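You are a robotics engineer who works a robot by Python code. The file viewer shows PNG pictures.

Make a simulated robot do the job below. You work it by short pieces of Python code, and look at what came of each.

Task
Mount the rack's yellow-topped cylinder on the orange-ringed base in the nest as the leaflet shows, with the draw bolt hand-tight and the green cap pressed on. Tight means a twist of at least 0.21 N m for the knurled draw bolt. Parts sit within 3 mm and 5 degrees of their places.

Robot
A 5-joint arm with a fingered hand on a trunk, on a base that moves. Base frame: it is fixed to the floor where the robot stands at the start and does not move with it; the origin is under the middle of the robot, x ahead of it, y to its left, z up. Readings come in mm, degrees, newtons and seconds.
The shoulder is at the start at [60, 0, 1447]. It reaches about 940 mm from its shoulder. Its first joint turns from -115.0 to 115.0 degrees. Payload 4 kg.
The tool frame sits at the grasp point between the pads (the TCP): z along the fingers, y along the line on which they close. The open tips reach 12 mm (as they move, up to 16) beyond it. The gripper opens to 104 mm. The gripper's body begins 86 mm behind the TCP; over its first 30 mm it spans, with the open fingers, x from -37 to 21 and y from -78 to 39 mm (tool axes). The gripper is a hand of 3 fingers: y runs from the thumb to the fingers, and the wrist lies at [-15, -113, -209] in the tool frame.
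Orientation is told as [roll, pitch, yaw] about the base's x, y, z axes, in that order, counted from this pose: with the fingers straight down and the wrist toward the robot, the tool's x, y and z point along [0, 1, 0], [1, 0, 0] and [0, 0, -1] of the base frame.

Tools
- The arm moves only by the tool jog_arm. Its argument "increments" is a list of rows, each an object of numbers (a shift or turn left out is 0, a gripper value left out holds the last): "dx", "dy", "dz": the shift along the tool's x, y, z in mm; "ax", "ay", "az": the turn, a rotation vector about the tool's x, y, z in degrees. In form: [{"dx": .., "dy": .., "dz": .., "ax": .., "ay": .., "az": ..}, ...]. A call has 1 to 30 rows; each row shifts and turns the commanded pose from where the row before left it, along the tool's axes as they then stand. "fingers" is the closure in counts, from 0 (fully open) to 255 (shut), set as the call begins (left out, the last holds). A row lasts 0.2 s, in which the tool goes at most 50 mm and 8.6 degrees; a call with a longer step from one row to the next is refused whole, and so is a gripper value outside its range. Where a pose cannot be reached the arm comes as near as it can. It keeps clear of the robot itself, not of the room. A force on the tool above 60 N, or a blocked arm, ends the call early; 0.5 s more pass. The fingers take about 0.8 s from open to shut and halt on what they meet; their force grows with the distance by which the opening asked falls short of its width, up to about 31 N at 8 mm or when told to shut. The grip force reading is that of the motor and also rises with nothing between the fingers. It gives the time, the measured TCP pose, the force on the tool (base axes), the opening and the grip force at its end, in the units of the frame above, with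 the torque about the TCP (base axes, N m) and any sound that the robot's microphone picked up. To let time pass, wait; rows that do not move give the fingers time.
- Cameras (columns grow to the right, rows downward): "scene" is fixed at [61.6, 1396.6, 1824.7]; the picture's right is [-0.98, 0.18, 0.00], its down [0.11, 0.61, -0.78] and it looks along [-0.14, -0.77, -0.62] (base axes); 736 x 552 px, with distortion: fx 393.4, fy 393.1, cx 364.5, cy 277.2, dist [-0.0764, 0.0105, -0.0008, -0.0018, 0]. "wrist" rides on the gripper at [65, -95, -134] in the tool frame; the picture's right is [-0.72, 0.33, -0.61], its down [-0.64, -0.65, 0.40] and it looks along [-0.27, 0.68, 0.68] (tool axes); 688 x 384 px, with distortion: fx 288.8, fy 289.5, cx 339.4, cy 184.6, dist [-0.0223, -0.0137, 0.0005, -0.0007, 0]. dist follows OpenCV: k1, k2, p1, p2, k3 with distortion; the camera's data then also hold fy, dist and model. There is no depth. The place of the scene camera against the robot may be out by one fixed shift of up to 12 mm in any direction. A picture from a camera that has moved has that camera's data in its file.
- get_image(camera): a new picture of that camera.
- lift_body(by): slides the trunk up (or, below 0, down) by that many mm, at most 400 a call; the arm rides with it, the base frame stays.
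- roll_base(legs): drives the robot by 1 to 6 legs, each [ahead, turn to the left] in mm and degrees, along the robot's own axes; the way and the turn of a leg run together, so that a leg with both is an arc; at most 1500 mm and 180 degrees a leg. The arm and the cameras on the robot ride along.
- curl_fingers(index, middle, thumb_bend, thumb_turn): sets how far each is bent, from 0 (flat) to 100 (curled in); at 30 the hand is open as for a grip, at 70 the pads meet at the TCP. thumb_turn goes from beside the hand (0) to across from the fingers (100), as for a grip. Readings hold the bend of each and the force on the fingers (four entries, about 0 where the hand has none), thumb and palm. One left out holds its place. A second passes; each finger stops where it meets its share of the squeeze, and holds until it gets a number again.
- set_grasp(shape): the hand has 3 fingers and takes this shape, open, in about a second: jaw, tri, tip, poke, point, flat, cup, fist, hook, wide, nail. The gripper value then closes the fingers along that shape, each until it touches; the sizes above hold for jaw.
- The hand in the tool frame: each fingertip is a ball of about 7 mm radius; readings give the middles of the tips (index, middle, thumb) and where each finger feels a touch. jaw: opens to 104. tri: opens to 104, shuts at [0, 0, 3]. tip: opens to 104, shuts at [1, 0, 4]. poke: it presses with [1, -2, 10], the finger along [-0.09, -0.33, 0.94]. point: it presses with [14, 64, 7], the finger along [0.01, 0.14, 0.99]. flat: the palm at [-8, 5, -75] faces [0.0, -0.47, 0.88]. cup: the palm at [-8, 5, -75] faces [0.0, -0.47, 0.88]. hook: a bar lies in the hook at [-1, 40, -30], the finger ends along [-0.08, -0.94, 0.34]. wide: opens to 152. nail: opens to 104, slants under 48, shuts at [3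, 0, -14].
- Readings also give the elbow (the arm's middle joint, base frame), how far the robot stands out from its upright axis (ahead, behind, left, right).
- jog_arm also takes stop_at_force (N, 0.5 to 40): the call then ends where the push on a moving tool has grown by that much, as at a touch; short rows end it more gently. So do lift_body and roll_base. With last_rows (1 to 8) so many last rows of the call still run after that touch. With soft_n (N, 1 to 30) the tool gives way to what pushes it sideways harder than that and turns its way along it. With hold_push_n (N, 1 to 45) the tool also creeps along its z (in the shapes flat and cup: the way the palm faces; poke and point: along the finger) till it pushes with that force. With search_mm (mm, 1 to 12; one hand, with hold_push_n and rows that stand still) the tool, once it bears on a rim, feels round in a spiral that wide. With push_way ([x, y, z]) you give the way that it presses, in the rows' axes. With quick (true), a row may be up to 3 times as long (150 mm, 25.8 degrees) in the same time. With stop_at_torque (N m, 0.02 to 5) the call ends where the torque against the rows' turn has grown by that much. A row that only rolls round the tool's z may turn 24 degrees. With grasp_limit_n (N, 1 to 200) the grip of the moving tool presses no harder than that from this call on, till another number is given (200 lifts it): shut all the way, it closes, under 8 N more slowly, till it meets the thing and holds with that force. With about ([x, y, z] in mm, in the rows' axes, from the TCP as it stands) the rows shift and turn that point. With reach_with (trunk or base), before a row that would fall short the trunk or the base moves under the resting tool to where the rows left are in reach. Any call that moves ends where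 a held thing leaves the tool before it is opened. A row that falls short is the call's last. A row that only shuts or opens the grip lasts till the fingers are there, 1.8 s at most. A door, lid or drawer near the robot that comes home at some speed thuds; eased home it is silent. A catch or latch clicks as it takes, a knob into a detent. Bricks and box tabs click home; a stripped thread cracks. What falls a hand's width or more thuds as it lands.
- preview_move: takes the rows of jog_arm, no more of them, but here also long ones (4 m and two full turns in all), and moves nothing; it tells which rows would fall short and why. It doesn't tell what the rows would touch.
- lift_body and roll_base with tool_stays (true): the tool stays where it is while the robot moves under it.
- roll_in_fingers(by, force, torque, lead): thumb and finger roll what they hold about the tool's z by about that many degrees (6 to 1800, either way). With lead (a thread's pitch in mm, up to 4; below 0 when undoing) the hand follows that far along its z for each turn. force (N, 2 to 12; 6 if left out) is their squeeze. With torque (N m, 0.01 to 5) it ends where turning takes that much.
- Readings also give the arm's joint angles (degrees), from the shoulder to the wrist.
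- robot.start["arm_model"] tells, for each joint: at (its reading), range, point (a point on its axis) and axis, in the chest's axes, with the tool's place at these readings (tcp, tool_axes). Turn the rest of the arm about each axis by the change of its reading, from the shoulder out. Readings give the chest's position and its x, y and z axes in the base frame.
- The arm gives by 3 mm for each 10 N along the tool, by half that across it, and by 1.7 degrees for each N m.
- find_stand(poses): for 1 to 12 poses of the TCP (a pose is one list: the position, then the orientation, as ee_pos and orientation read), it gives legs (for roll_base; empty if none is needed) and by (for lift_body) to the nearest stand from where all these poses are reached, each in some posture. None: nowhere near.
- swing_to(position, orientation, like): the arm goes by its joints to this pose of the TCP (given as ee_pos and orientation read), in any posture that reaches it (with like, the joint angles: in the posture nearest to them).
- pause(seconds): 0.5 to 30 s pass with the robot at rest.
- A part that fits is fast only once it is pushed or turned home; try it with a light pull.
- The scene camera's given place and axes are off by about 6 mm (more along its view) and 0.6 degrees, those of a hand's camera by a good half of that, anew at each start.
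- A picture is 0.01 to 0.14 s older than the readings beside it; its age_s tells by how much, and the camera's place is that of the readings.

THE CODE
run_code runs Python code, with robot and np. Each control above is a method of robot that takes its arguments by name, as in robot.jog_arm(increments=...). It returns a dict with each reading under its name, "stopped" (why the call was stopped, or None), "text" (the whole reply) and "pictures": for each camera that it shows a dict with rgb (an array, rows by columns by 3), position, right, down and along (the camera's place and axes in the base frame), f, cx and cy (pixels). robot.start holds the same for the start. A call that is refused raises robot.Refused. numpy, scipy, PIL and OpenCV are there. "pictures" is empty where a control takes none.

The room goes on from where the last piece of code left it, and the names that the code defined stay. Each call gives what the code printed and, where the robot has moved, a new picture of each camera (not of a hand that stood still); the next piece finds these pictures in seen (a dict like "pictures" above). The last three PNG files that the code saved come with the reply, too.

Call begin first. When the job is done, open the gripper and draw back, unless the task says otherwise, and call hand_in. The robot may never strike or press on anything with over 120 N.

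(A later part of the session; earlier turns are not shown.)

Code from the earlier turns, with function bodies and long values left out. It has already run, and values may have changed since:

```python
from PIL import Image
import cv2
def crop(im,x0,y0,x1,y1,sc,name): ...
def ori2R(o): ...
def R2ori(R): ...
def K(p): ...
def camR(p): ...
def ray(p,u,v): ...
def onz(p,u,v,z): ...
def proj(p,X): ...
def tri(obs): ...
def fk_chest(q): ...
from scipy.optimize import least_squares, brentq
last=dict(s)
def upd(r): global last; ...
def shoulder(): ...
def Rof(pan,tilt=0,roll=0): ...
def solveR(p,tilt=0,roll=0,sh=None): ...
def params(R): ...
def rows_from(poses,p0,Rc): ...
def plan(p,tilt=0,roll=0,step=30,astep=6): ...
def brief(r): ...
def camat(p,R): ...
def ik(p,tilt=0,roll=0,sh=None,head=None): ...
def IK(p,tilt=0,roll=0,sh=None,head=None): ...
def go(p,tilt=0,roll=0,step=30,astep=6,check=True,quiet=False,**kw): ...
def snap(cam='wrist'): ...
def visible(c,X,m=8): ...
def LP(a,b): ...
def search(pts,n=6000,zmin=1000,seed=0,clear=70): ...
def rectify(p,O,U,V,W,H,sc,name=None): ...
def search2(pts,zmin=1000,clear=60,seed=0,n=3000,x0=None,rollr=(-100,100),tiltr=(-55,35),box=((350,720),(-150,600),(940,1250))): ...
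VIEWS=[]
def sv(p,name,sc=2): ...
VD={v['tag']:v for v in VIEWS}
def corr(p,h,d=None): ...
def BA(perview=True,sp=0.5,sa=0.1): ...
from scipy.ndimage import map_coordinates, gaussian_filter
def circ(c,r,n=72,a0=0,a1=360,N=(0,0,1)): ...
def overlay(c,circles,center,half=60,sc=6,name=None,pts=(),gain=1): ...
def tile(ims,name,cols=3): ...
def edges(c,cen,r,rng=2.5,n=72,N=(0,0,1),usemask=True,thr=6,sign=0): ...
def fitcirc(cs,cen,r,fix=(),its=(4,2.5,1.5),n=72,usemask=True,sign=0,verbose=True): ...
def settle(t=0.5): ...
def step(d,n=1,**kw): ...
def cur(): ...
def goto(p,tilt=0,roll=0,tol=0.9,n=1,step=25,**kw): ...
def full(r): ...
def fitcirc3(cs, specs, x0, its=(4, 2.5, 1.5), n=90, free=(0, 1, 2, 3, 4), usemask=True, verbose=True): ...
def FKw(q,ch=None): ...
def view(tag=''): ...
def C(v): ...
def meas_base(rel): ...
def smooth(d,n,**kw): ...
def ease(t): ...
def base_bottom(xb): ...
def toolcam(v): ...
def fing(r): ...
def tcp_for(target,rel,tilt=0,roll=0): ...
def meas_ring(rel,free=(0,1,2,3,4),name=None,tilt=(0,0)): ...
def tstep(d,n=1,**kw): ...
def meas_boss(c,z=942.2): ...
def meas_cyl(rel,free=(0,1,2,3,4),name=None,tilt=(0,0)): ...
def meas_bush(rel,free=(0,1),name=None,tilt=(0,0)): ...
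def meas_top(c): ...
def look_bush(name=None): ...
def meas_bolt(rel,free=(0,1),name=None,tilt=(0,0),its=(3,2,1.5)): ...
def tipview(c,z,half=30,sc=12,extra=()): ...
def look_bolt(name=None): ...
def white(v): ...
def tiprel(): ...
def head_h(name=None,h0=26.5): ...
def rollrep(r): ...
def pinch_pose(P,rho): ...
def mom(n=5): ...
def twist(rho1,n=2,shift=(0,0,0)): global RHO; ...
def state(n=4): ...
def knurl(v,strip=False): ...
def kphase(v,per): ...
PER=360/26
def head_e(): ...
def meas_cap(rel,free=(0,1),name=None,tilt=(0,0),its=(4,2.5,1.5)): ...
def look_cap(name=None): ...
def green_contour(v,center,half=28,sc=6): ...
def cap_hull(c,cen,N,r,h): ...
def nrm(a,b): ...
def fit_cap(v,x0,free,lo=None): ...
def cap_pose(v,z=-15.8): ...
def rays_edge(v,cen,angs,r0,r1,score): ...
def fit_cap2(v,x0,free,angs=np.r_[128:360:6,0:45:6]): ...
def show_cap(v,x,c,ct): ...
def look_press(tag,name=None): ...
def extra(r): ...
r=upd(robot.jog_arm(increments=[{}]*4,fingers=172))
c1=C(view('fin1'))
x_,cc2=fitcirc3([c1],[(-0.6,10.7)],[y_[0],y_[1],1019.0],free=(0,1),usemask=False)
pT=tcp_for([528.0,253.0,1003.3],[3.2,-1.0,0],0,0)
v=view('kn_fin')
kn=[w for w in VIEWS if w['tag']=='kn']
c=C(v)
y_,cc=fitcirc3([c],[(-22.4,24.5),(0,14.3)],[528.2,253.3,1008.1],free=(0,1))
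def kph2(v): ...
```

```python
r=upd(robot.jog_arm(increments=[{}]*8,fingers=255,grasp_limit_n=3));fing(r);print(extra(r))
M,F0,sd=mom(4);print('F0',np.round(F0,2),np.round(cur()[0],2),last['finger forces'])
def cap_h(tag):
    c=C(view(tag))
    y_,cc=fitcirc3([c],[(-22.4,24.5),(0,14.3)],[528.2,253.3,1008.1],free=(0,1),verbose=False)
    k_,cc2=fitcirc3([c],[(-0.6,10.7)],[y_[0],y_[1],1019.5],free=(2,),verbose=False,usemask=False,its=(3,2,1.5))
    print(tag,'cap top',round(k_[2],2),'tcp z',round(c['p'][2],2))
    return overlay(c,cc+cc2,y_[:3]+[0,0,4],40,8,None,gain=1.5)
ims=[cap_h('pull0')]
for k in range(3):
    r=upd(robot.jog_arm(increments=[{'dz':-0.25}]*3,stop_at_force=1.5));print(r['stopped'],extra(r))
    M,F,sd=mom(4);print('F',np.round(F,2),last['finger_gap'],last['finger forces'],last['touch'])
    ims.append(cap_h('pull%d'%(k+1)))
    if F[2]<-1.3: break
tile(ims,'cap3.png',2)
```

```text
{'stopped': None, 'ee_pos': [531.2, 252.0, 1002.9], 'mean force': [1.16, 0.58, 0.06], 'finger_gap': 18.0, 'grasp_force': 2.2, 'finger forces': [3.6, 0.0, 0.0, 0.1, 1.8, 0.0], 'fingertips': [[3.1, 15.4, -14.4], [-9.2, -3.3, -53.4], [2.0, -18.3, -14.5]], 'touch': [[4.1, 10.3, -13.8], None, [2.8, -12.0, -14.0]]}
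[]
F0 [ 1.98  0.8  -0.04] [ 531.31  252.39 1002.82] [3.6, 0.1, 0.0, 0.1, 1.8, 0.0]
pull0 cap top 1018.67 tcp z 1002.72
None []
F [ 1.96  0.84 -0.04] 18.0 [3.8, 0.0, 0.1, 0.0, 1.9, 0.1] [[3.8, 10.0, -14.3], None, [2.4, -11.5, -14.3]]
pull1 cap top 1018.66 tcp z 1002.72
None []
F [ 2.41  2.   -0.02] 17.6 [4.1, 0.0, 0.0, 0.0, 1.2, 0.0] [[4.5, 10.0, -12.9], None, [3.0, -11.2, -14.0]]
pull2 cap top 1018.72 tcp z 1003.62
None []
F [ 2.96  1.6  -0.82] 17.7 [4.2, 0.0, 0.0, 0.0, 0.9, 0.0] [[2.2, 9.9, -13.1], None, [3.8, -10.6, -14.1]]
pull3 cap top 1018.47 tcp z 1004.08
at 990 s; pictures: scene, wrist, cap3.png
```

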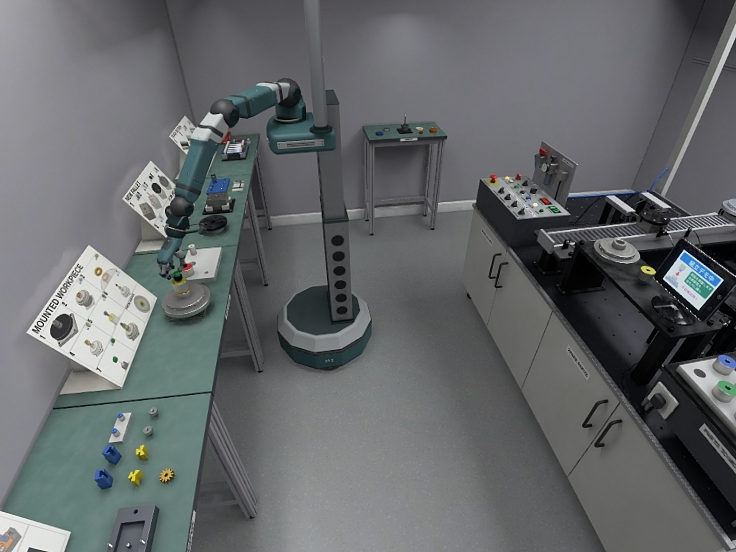

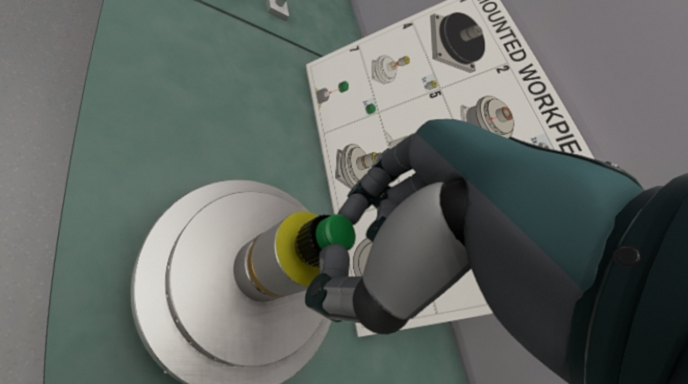

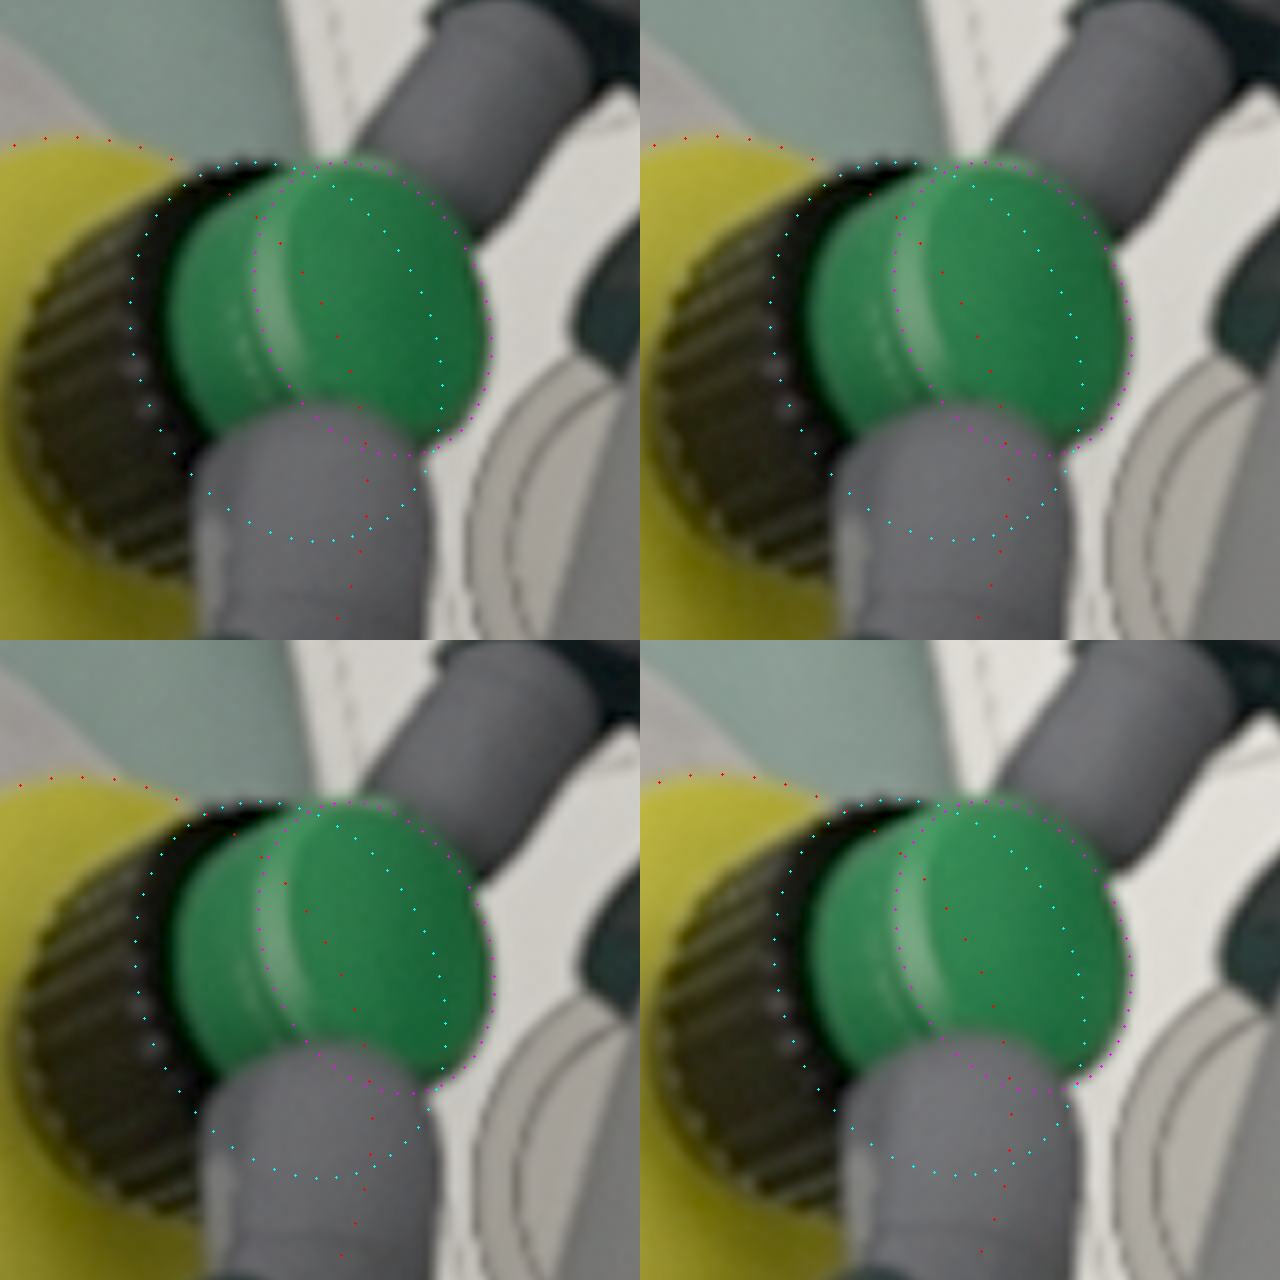

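```python
r=upd(robot.jog_arm(increments=[{}]*6,fingers=165));fing(r);print(extra(r))
r=settle();fing(r)
r=step([0,0,20],8,stop_at_force=3);print(r['stopped'],extra(r))
r=step([0,0,40],6);print(r['stopped'],extra(r))
go([480,190,1050],-14,0,step=15,astep=4)
c2=C(view('fin2'))
y_,cc=fitcirc3([c2],[(-22.4,24.5),(0,14.3)],[528.2,253.3,1008.1],free=(0,1))
x_,cc2=fitcirc3([c2],[(-0.6,10.7)],[y_[0],y_[1],1019.0],free=(2,),usemask=False)
overlay(c2,[],np.array([528.2,253.2,945]),125,4,'fin2.png',gain=1.3)
overlay(c2,cc+cc2,np.array([528.2,253.2,990]),55,8,'fin2b.png',gain=1.4)
```

```text
{'stopped': None, 'ee_pos': [529.9, 252.2, 1006.7], 'mean force': [0.69, 0.22, -0.14], 'finger_gap': 36.7, 'grasp_force': 0.0, 'finger forces': [0.0, 0.0, 0.0, 0.0, 0.1, 0.1], 'fingertips': [[0.8, 24.6, -14.5], [-9.2, -4.3, -47.7], [0.8, -26.4, -15.5]], 'touch': None}
[]
{'stopped': None, 'ee_pos': [529.9, 252.2, 1006.7], 'mean force': [0.01, 0.05, -0.02], 'finger_gap': 36.7, 'grasp_force': 0.0, 'finger forces': [0.0, 0.0, 0.1, 0.0, 0.1, 0.0], 'fingertips': [[0.8, 24.6, -14.5], [-9.2, -4.3, -47.7], [0.8, -26.4, -15.5]], 'touch': None}
None []
None []
{'stopped': None, 'ee_pos': [479.1, 189.0, 1049.3], 'orientation': [0.0, -14.2, 50.8], 'contact_force': [0.3, -0.2, -0.3], 'moment': [0.02, 0.0, 0.01], 'finger_gap': 36.7, 'grasp_force': 0.1, 'joint angles': [-51.3, 66.9, 0.0, 93.7, 0.0, -31.8, -0.1]}
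[ 527.19  252.59 1008.1     0.      0.  ] n [82, 50] mad 0.3
[ 527.19  252.59 1019.94    0.      0.  ] n [89] mad 0.23
at 998 s; pictures: scene, wrist, fin2.png, fin2b.png
```

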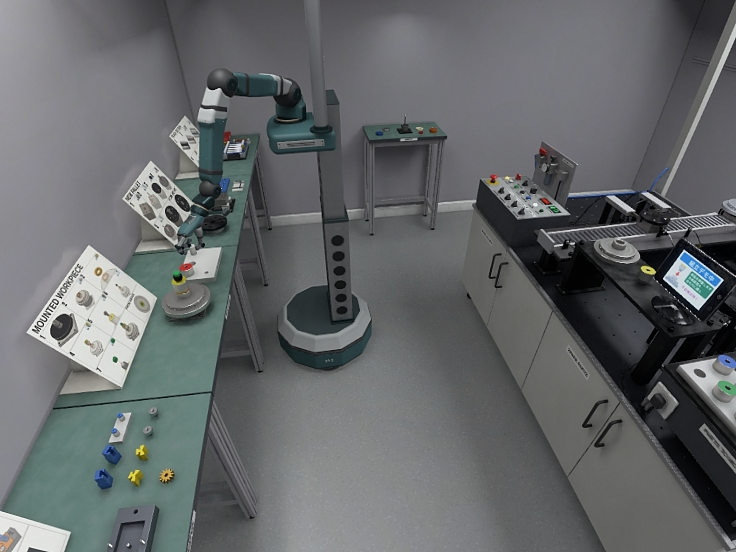

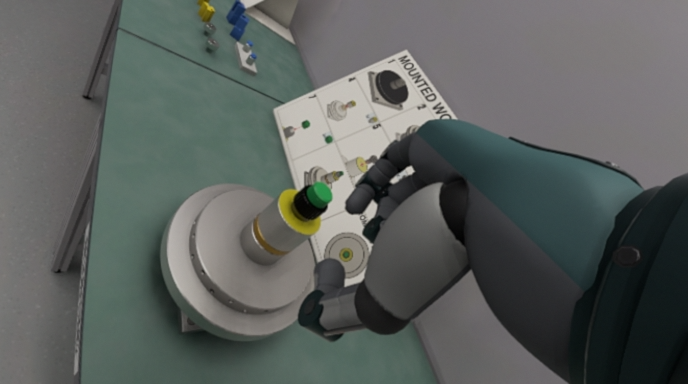

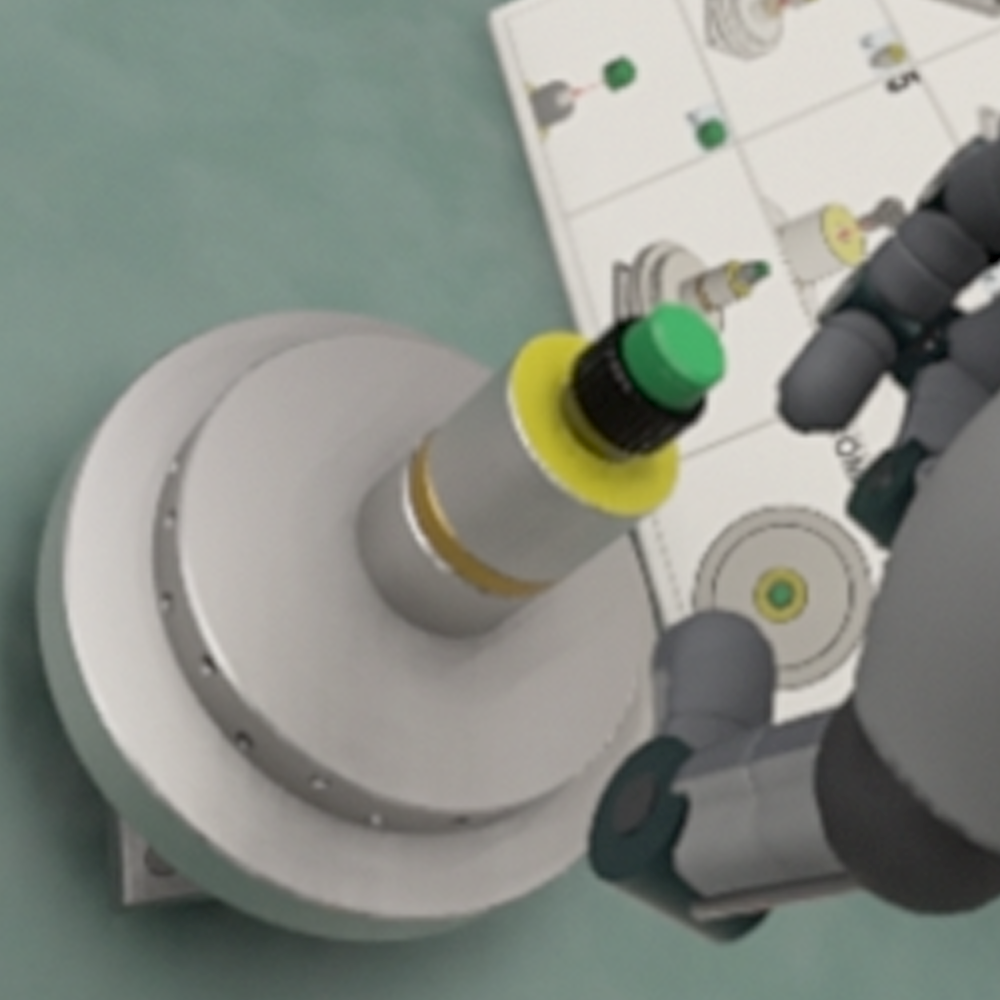

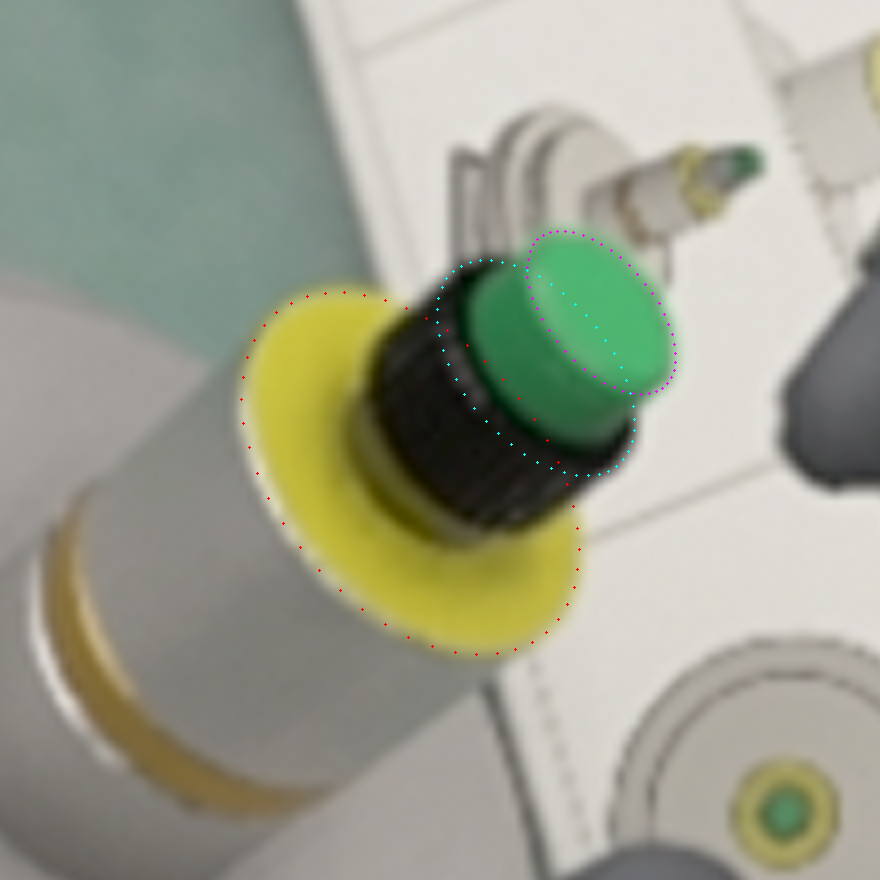

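```python
go([480,190,1085],-19,0,step=15,astep=4)
r=upd(robot.set_grasp(shape='poke'));r=upd(robot.jog_arm(increments=[{}]*4,grasp_limit_n=200));fing(r)
TIP=np.array(last['fingertips'][0])
go(tcp_for([527.6,253.0,1070],TIP,-19,0),-19,0,step=15,astep=4)
goto(tcp_for([527.6,253.0,1019.5+7+13],TIP,-19,0),-19,0,step=8,stop_at_force=4)
c,y_,tp,im0=look_press('rp0')
off=tp[:2]-y_[:2]
r=step([-off[0]*0.7-0.5,-off[1]*0.7,-8],5,stop_at_force=2)
c,y_,tp,im0=look_press('rp1')
r=step([0,0,-8],16,stop_at_force=2);print(r['stopped'],extra(r)[:1]);fing(r)
c,y_,tp,im1=look_press('rp2')
tile([im0,im1],'cap3.png',2)
```

```text
{'stopped': None, 'ee_pos': [480.1, 189.9, 1085.7], 'orientation': [0.0, -19.2, 50.6], 'contact_force': [0.7, -0.3, -0.5], 'moment': [0.03, 0.02, -0.02], 'finger_gap': 36.7, 'grasp_force': 0.1, 'joint angles': [-51.2, 62.5, 0.0, 99.1, 0.0, -37.8, 0.0]}
{'stopped': None, 'ee_pos': [480.0, 190.1, 1085.9], 'mean force': [-0.01, -0.03, -0.18], 'finger_gap': 0.1, 'grasp_force': 0.1, 'finger forces': [0.0, 0.0, 0.0, 0.1, 0.0, 0.1], 'fingertips': [[3.5, 1.0, 2.6], [-8.8, -4.1, -47.1], [6.0, -2.6, -41.1]], 'touch': None}
{'stopped': None, 'ee_pos': [530.3, 251.3, 1072.5], 'orientation': [0.1, -18.9, 50.6], 'contact_force': [0.2, 0.0, -0.4], 'moment': [0.01, 0.01, -0.03], 'finger_gap': 0.1, 'grasp_force': 0.1, 'joint angles': [-51.2, 71.5, 0.0, 78.3, 0.0, -25.7, 0.0]}
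{'stopped': None, 'ee_pos': [528.8, 250.2, 1042.7], 'orientation': [0.1, -19.1, 50.7], 'contact_force': [-0.1, 0.8, -0.7], 'moment': [0.01, 0.0, 0.0], 'finger_gap': 0.1, 'grasp_force': 0.0, 'joint angles': [-51.2, 75.7, 0.0, 75.3, 0.0, -27.1, 0.0]}
axis [ 527.91  252.95 1008.1 ] tip [ 527.02  253.18 1040.1 ] tip-axis [-0.89  0.24] cap 1019.36
axis [ 528.36  252.81 1008.1 ] tip [ 527.8   253.62 1031.96] tip-axis [-0.56  0.81] cap 1019.01
stopped in row 12: the force on the tool changed by as much as was asked; the commanded pose now lies on the row's line, as far along as the tool got ["stopped in row 12: the force on the tool changed by as much as was asked; the commanded pose now lies on the row's line, as far along as the tool got"]
{'stopped': "stopped in row 12: the force on the tool changed by as much as was asked; the commanded pose now lies on the row's line, as far along as the tool got", 'ee_pos': [528.4, 250.7, 1029.7], 'mean force': None, 'finger_gap': 0.1, 'grasp_force': 0.0, 'finger forces': [1.3, 0.0, 0.0, 0.0, 0.0, 0.1], 'fingertips': [[3.5, 1.0, 2.6], [-8.8, -4.1, -47.1], [6.0, -2.6, -41.1]], 'touch': [[3.7, 2.2, 10.8], None, None]}
axis [ 527.47  252.92 1008.1 ] tip [ 529.53  253.87 1027.49] tip-axis [2.05 0.95] cap 1019.07
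at 1012 s; pictures: scene, wrist, cap3.png
```

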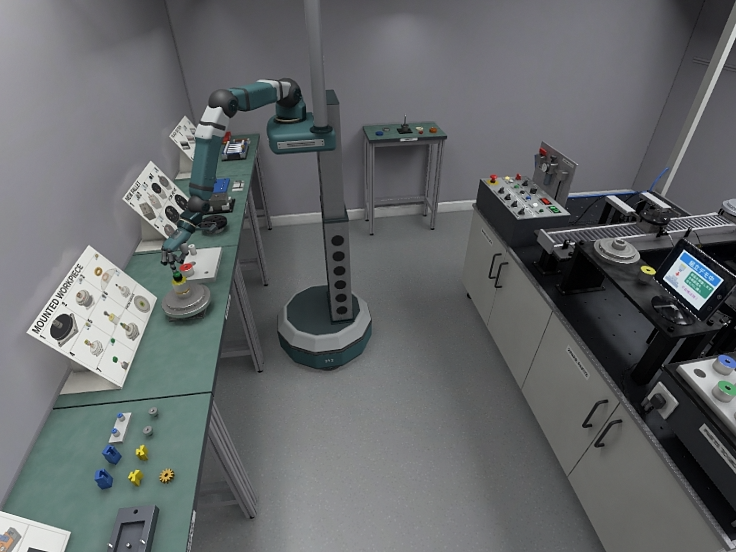

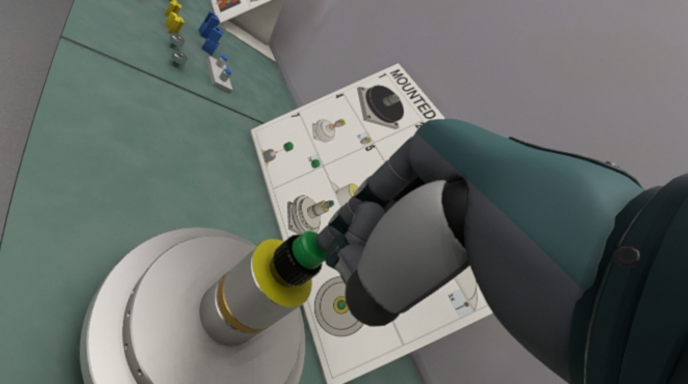

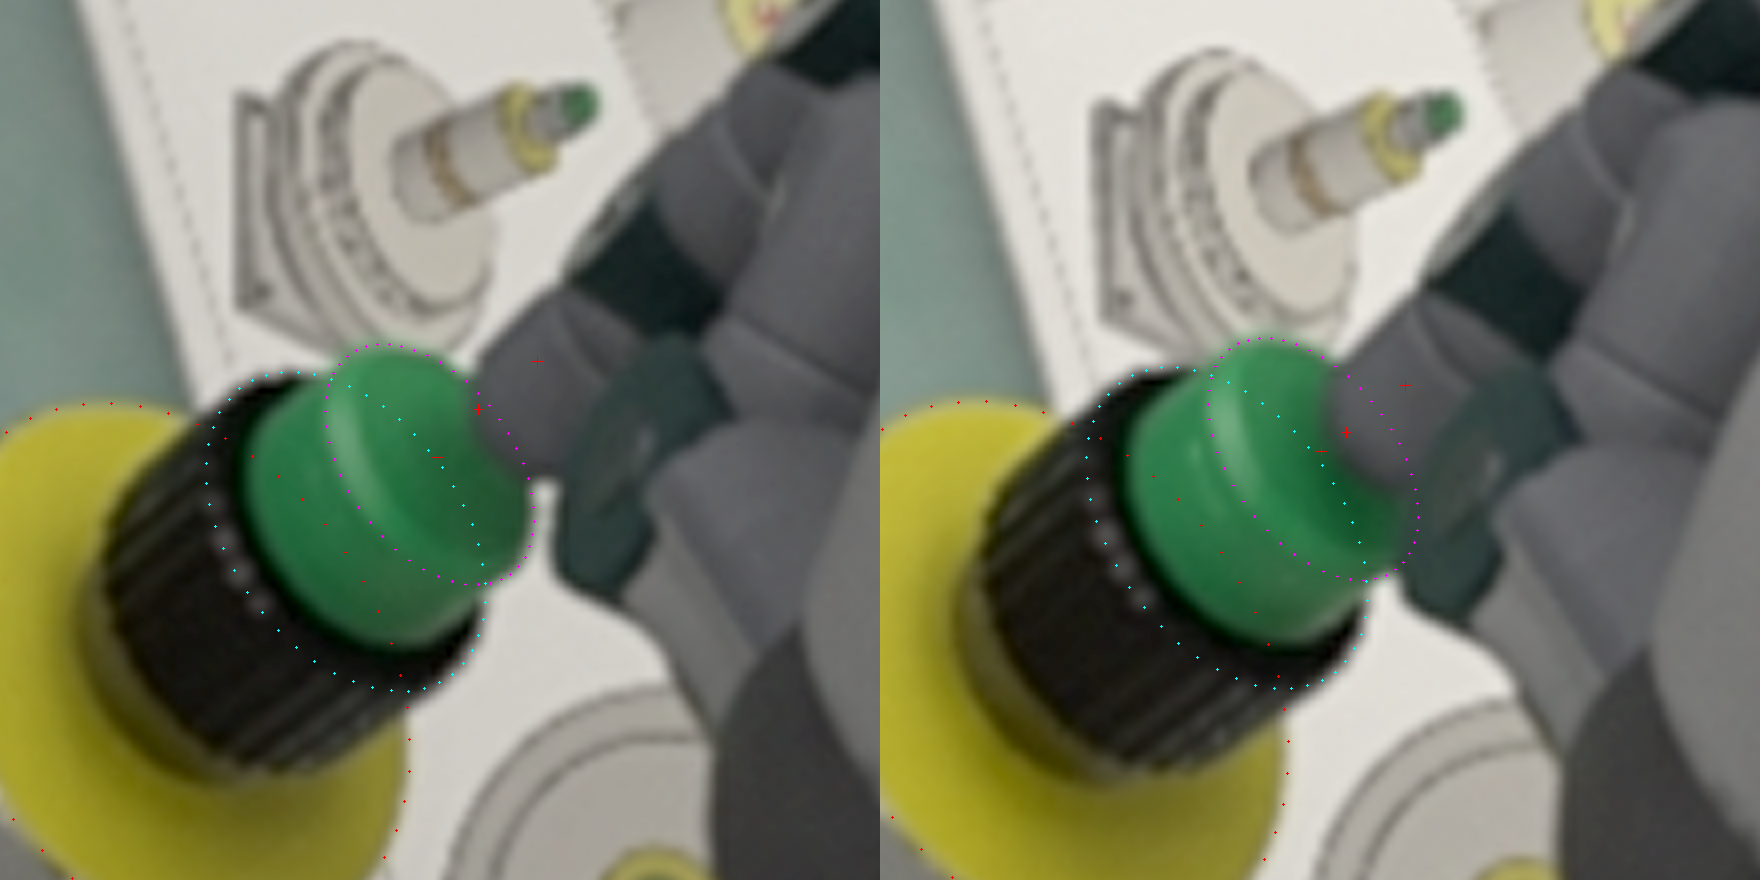

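```python
pw=list(cur()[1].T@np.array([0,0,-1.]))
for Fp,n in ((13,14),(6,6),(1.5,8)):
    r=upd(robot.jog_arm(increments=[{}]*n,hold_push_n=Fp,push_way=pw));print(Fp,extra(r));fing(r)
r=step([0,0,6],6);print(extra(r));fing(r)
r=step([0,0,9],3);print(extra(r));fing(r)
c,y_,tp,im1=look_press('after2','cap3.png')
```

```text
13 []
{'stopped': None, 'ee_pos': [530.9, 251.5, 1028.9], 'mean force': [1.56, 0.95, 11.87], 'finger_gap': 0.1, 'grasp_force': 0.0, 'finger forces': [13.1, 0.0, 0.0, 0.1, 0.0, 0.0], 'fingertips': [[2.6, 1.3, 2.5], [-8.8, -4.1, -47.1], [6.0, -2.6, -41.1]], 'touch': [[3.8, 3.8, 11.1], None, None]}
6 []
{'stopped': None, 'ee_pos': [530.6, 251.2, 1029.1], 'mean force': [0.25, 0.93, 7.85], 'finger_gap': 0.1, 'grasp_force': 0.0, 'finger forces': [4.9, 0.0, 0.1, 0.0, 0.0, 0.0], 'fingertips': [[2.6, 1.3, 2.5], [-8.8, -4.1, -47.1], [6.0, -2.6, -41.1]], 'touch': [[3.5, 3.2, 12.0], None, None]}
1.5 []
{'stopped': None, 'ee_pos': [531.2, 250.1, 1030.4], 'mean force': [0.58, 0.45, 2.84], 'finger_gap': 0.1, 'grasp_force': 0.1, 'finger forces': [0.6, 0.0, 0.0, 0.0, 0.0, 0.1], 'fingertips': [[3.0, -2.0, 1.9], [-8.8, -4.1, -47.1], [6.0, -2.6, -41.1]], 'touch': [[2.9, -3.8, 7.8], None, None]}
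[]
{'stopped': None, 'ee_pos': [528.7, 250.1, 1034.0], 'mean force': None, 'finger_gap': 0.1, 'grasp_force': 0.0, 'finger forces': [0.0, 0.1, 0.0, 0.1, 0.0, 0.0], 'fingertips': [[3.3, 0.0, 2.9], [-8.8, -4.1, -47.1], [6.0, -2.6, -41.1]], 'touch': None}
[]
{'stopped': None, 'ee_pos': [529.7, 249.4, 1043.3], 'mean force': None, 'finger_gap': 0.1, 'grasp_force': 0.0, 'finger forces': [0.2, 0.0, 0.0, 0.1, 0.1, 0.0], 'fingertips': [[3.3, 0.0, 2.9], [-8.8, -4.1, -47.1], [6.0, -2.6, -41.1]], 'touch': None}
axis [ 529.1   253.15 1008.1 ] tip [ 527.47  252.51 1040.93] tip-axis [-1.63 -0.64] cap 1019.24
at 1022 s; pictures: scene, wrist, cap3.png
```

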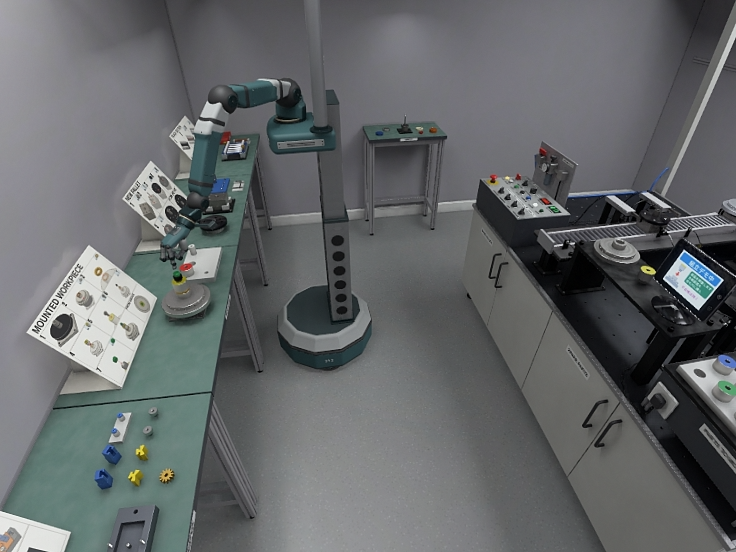

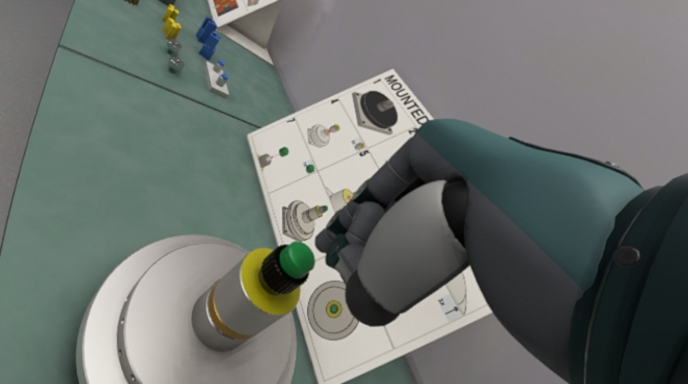

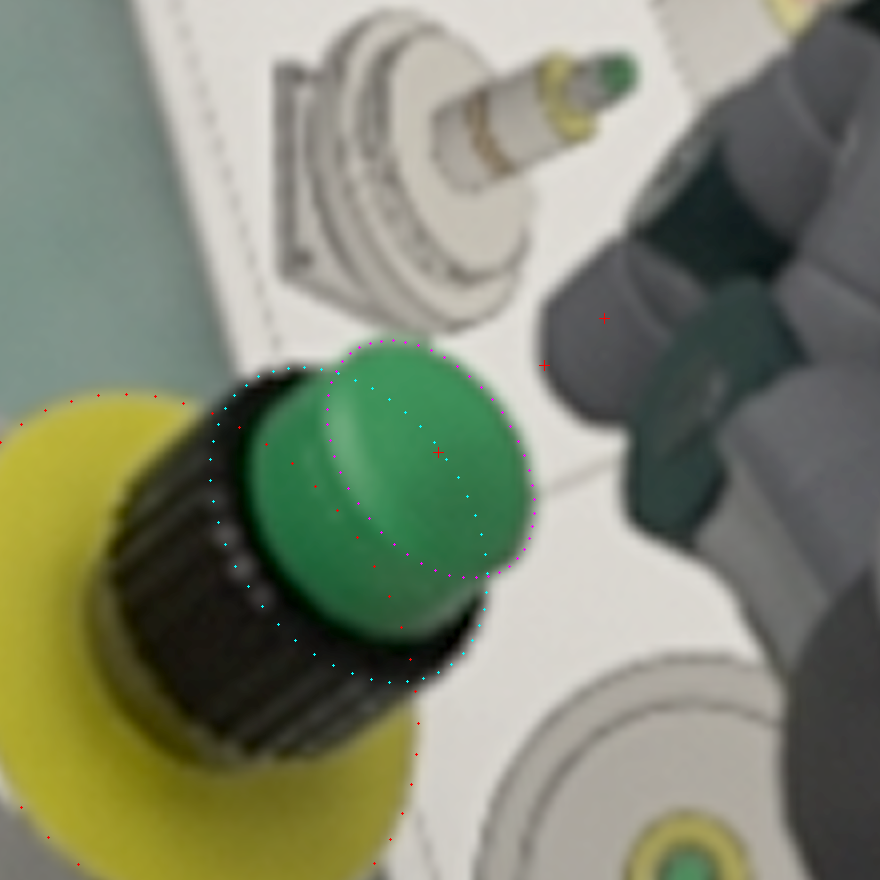

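```python
r=step([0,0,50],6)
go([470,120,1120],-10,0,step=20,astep=4)
r=upd(robot.set_grasp(shape='jaw'));r=upd(robot.jog_arm(increments=[{}]*3,fingers=0));fing(r)
go([470,-20,1120],-5,0,step=20,astep=4)
c3=C(view('fin3'))
Image.fromarray(overlay(c3,[(np.array([559.4,62.9,910.]),24.5)],np.array([559.4,62.9,900.]),150,3,None,gain=1.2)).save('rack_fin.png')
print(IK(np.array([400,-60,1150.]),-5,0))
go([400,-60,1150],-5,0,step=20,astep=4)
r=settle(2.0);print(r['text'])
s1=robot.get_image(camera='scene')['pictures']['scene']['rgb'];s0=robot.start['pictures']['scene']['rgb']
crop=lambda s:cv2.resize(s[110:420,20:300],None,fx=3,fy=3,interpolation=cv2.INTER_CUBIC)
tile([crop(s0),crop(s1)],'scene_cmp.png',2)
```

```text
{'stopped': None, 'ee_pos': [468.7, 120.7, 1120.2], 'orientation': [-0.3, -9.8, 47.1], 'contact_force': [-0.2, -0.1, -0.3], 'moment': [-0.01, -0.01, 0.03], 'finger_gap': 0.1, 'grasp_force': 0.1, 'joint angles': [-47.7, 50.8, 0.0, 111.0, 0.0, -28.7, -0.1]}
{'stopped': None, 'ee_pos': [468.9, 120.7, 1120.0], 'mean force': [-0.04, -0.58, -0.12], 'finger_gap': 97.5, 'grasp_force': 0.0, 'finger forces': [0.0, 0.1, 0.0, 0.0, 0.0, 0.0], 'fingertips': [[5.7, 56.6, 3.6], [-11.1, 58.9, 3.7], [0.1, -59.1, 1.3]], 'touch': None}
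{'stopped': None, 'ee_pos': [469.3, -19.2, 1120.4], 'orientation': [0.2, -5.1, 35.5], 'contact_force': [-0.1, 0.7, 0.2], 'moment': [-0.01, 0.0, -0.01], 'finger_gap': 97.5, 'grasp_force': 0.1, 'joint angles': [-36.4, 44.4, 0.0, 127.2, 0.0, -33.7, 0.3]}
[-37.57482651  35.45682322 143.2269286  -40.68375181   0.        ]
{'stopped': None, 'ee_pos': [401.3, -61.0, 1149.3], 'orientation': [0.0, -5.0, 36.7], 'contact_force': [-0.4, 0.1, -1.0], 'moment': [-0.01, 0.01, 0.0], 'finger_gap': 97.5, 'grasp_force': 0.1, 'joint angles': [-37.3, 35.6, 0.0, 142.9, 0.0, -40.6, 0.0]}
time_s: 1036.5
ee_pos: [401.3, -60.8, 1149.3]
orientation: [0.0, -5.0, 36.7]
contact_force: [-0.1, 0.3, -0.5]
mean force: [0.13, 0.06, -0.01]
moment: [0.0, -0.04, -0.02]
finger_gap: 97.5
grasp_force: 0.0
shape: jaw
bend: [31.0, 30.0, 34.0, 97.0]
finger forces: [0.0, 0.0, 0.0, 0.1, 0.0, 0.1]
fingertips: [[5.7, 56.6, 3.6], [-11.1, 58.9, 3.7], [0.1, -59.1, 1.3]]
joint angles: [-37.3, 35.6, 0.0, 142.9, 0.0, -40.5, 0.0]
elbow: [267.1, -178.5, 1699.9]
trunk travel left (down, up): [-960.0, 30.0]
robot x, y, heading: [25.3, -313.3, -0.7]
stands out: [444.0, 286.0, 326.0, 326.0]
chest position: [25.4, -314.1, 1447.6]
chest axes: [[0.9999, -0.0108, 0.0], [0.0108, 0.9999, -0.0002], [0.0, 0.0002, 1.0]]
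at 1037 s; pictures: scene, wrist, rack_fin.png, scene_cmp.png
```

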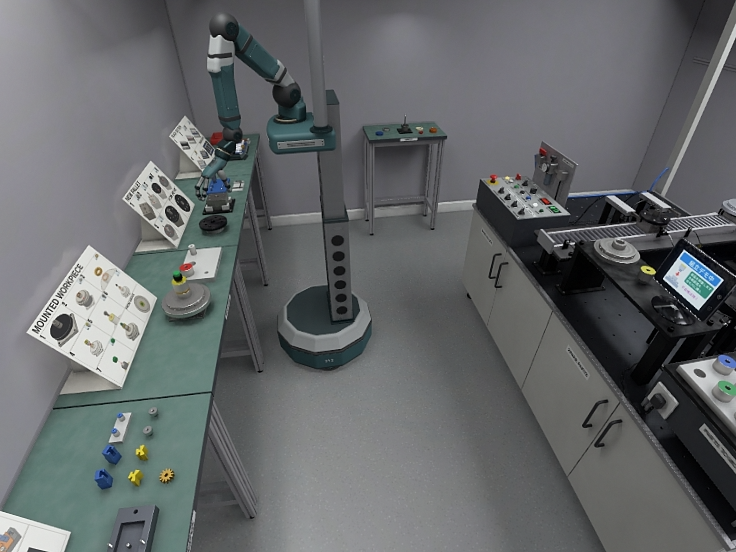

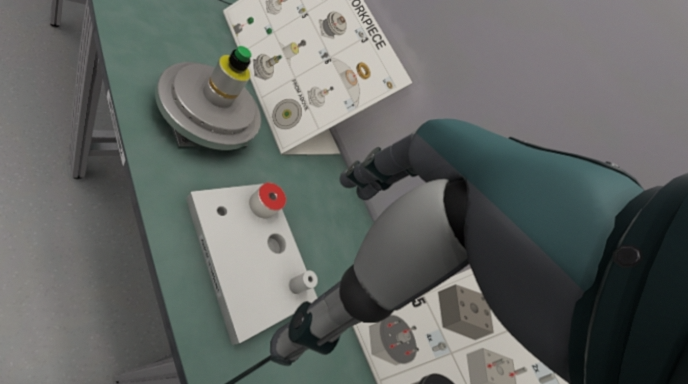

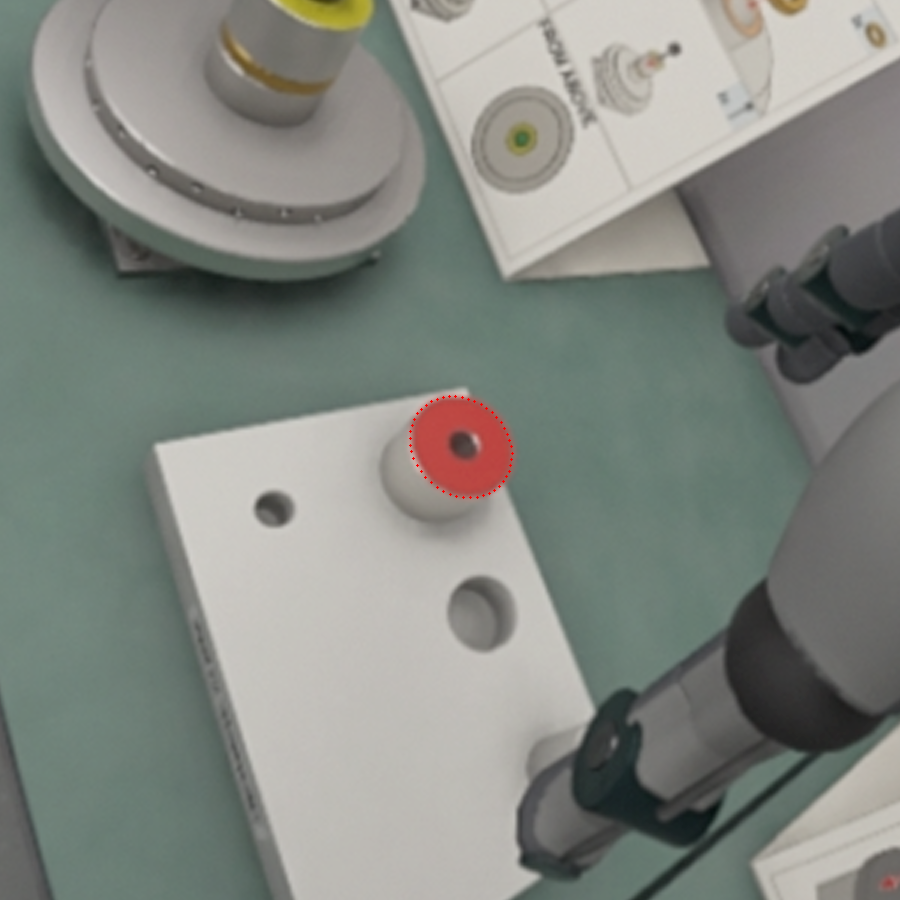

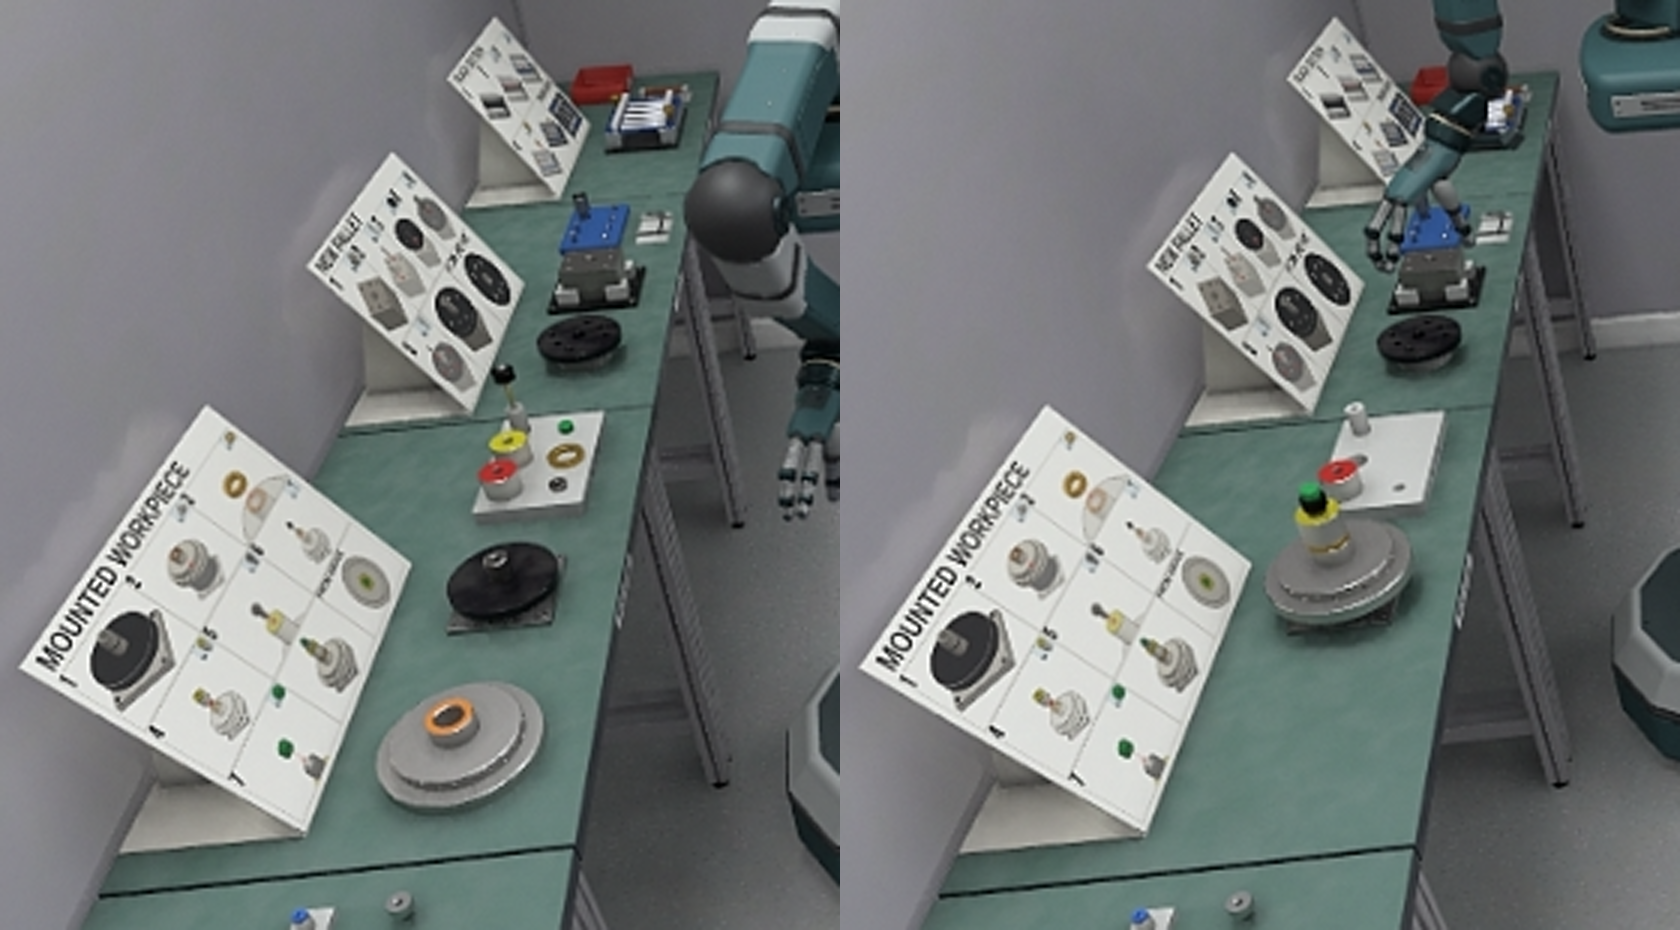

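Request:
hand_in()

```text
Handed in.
```

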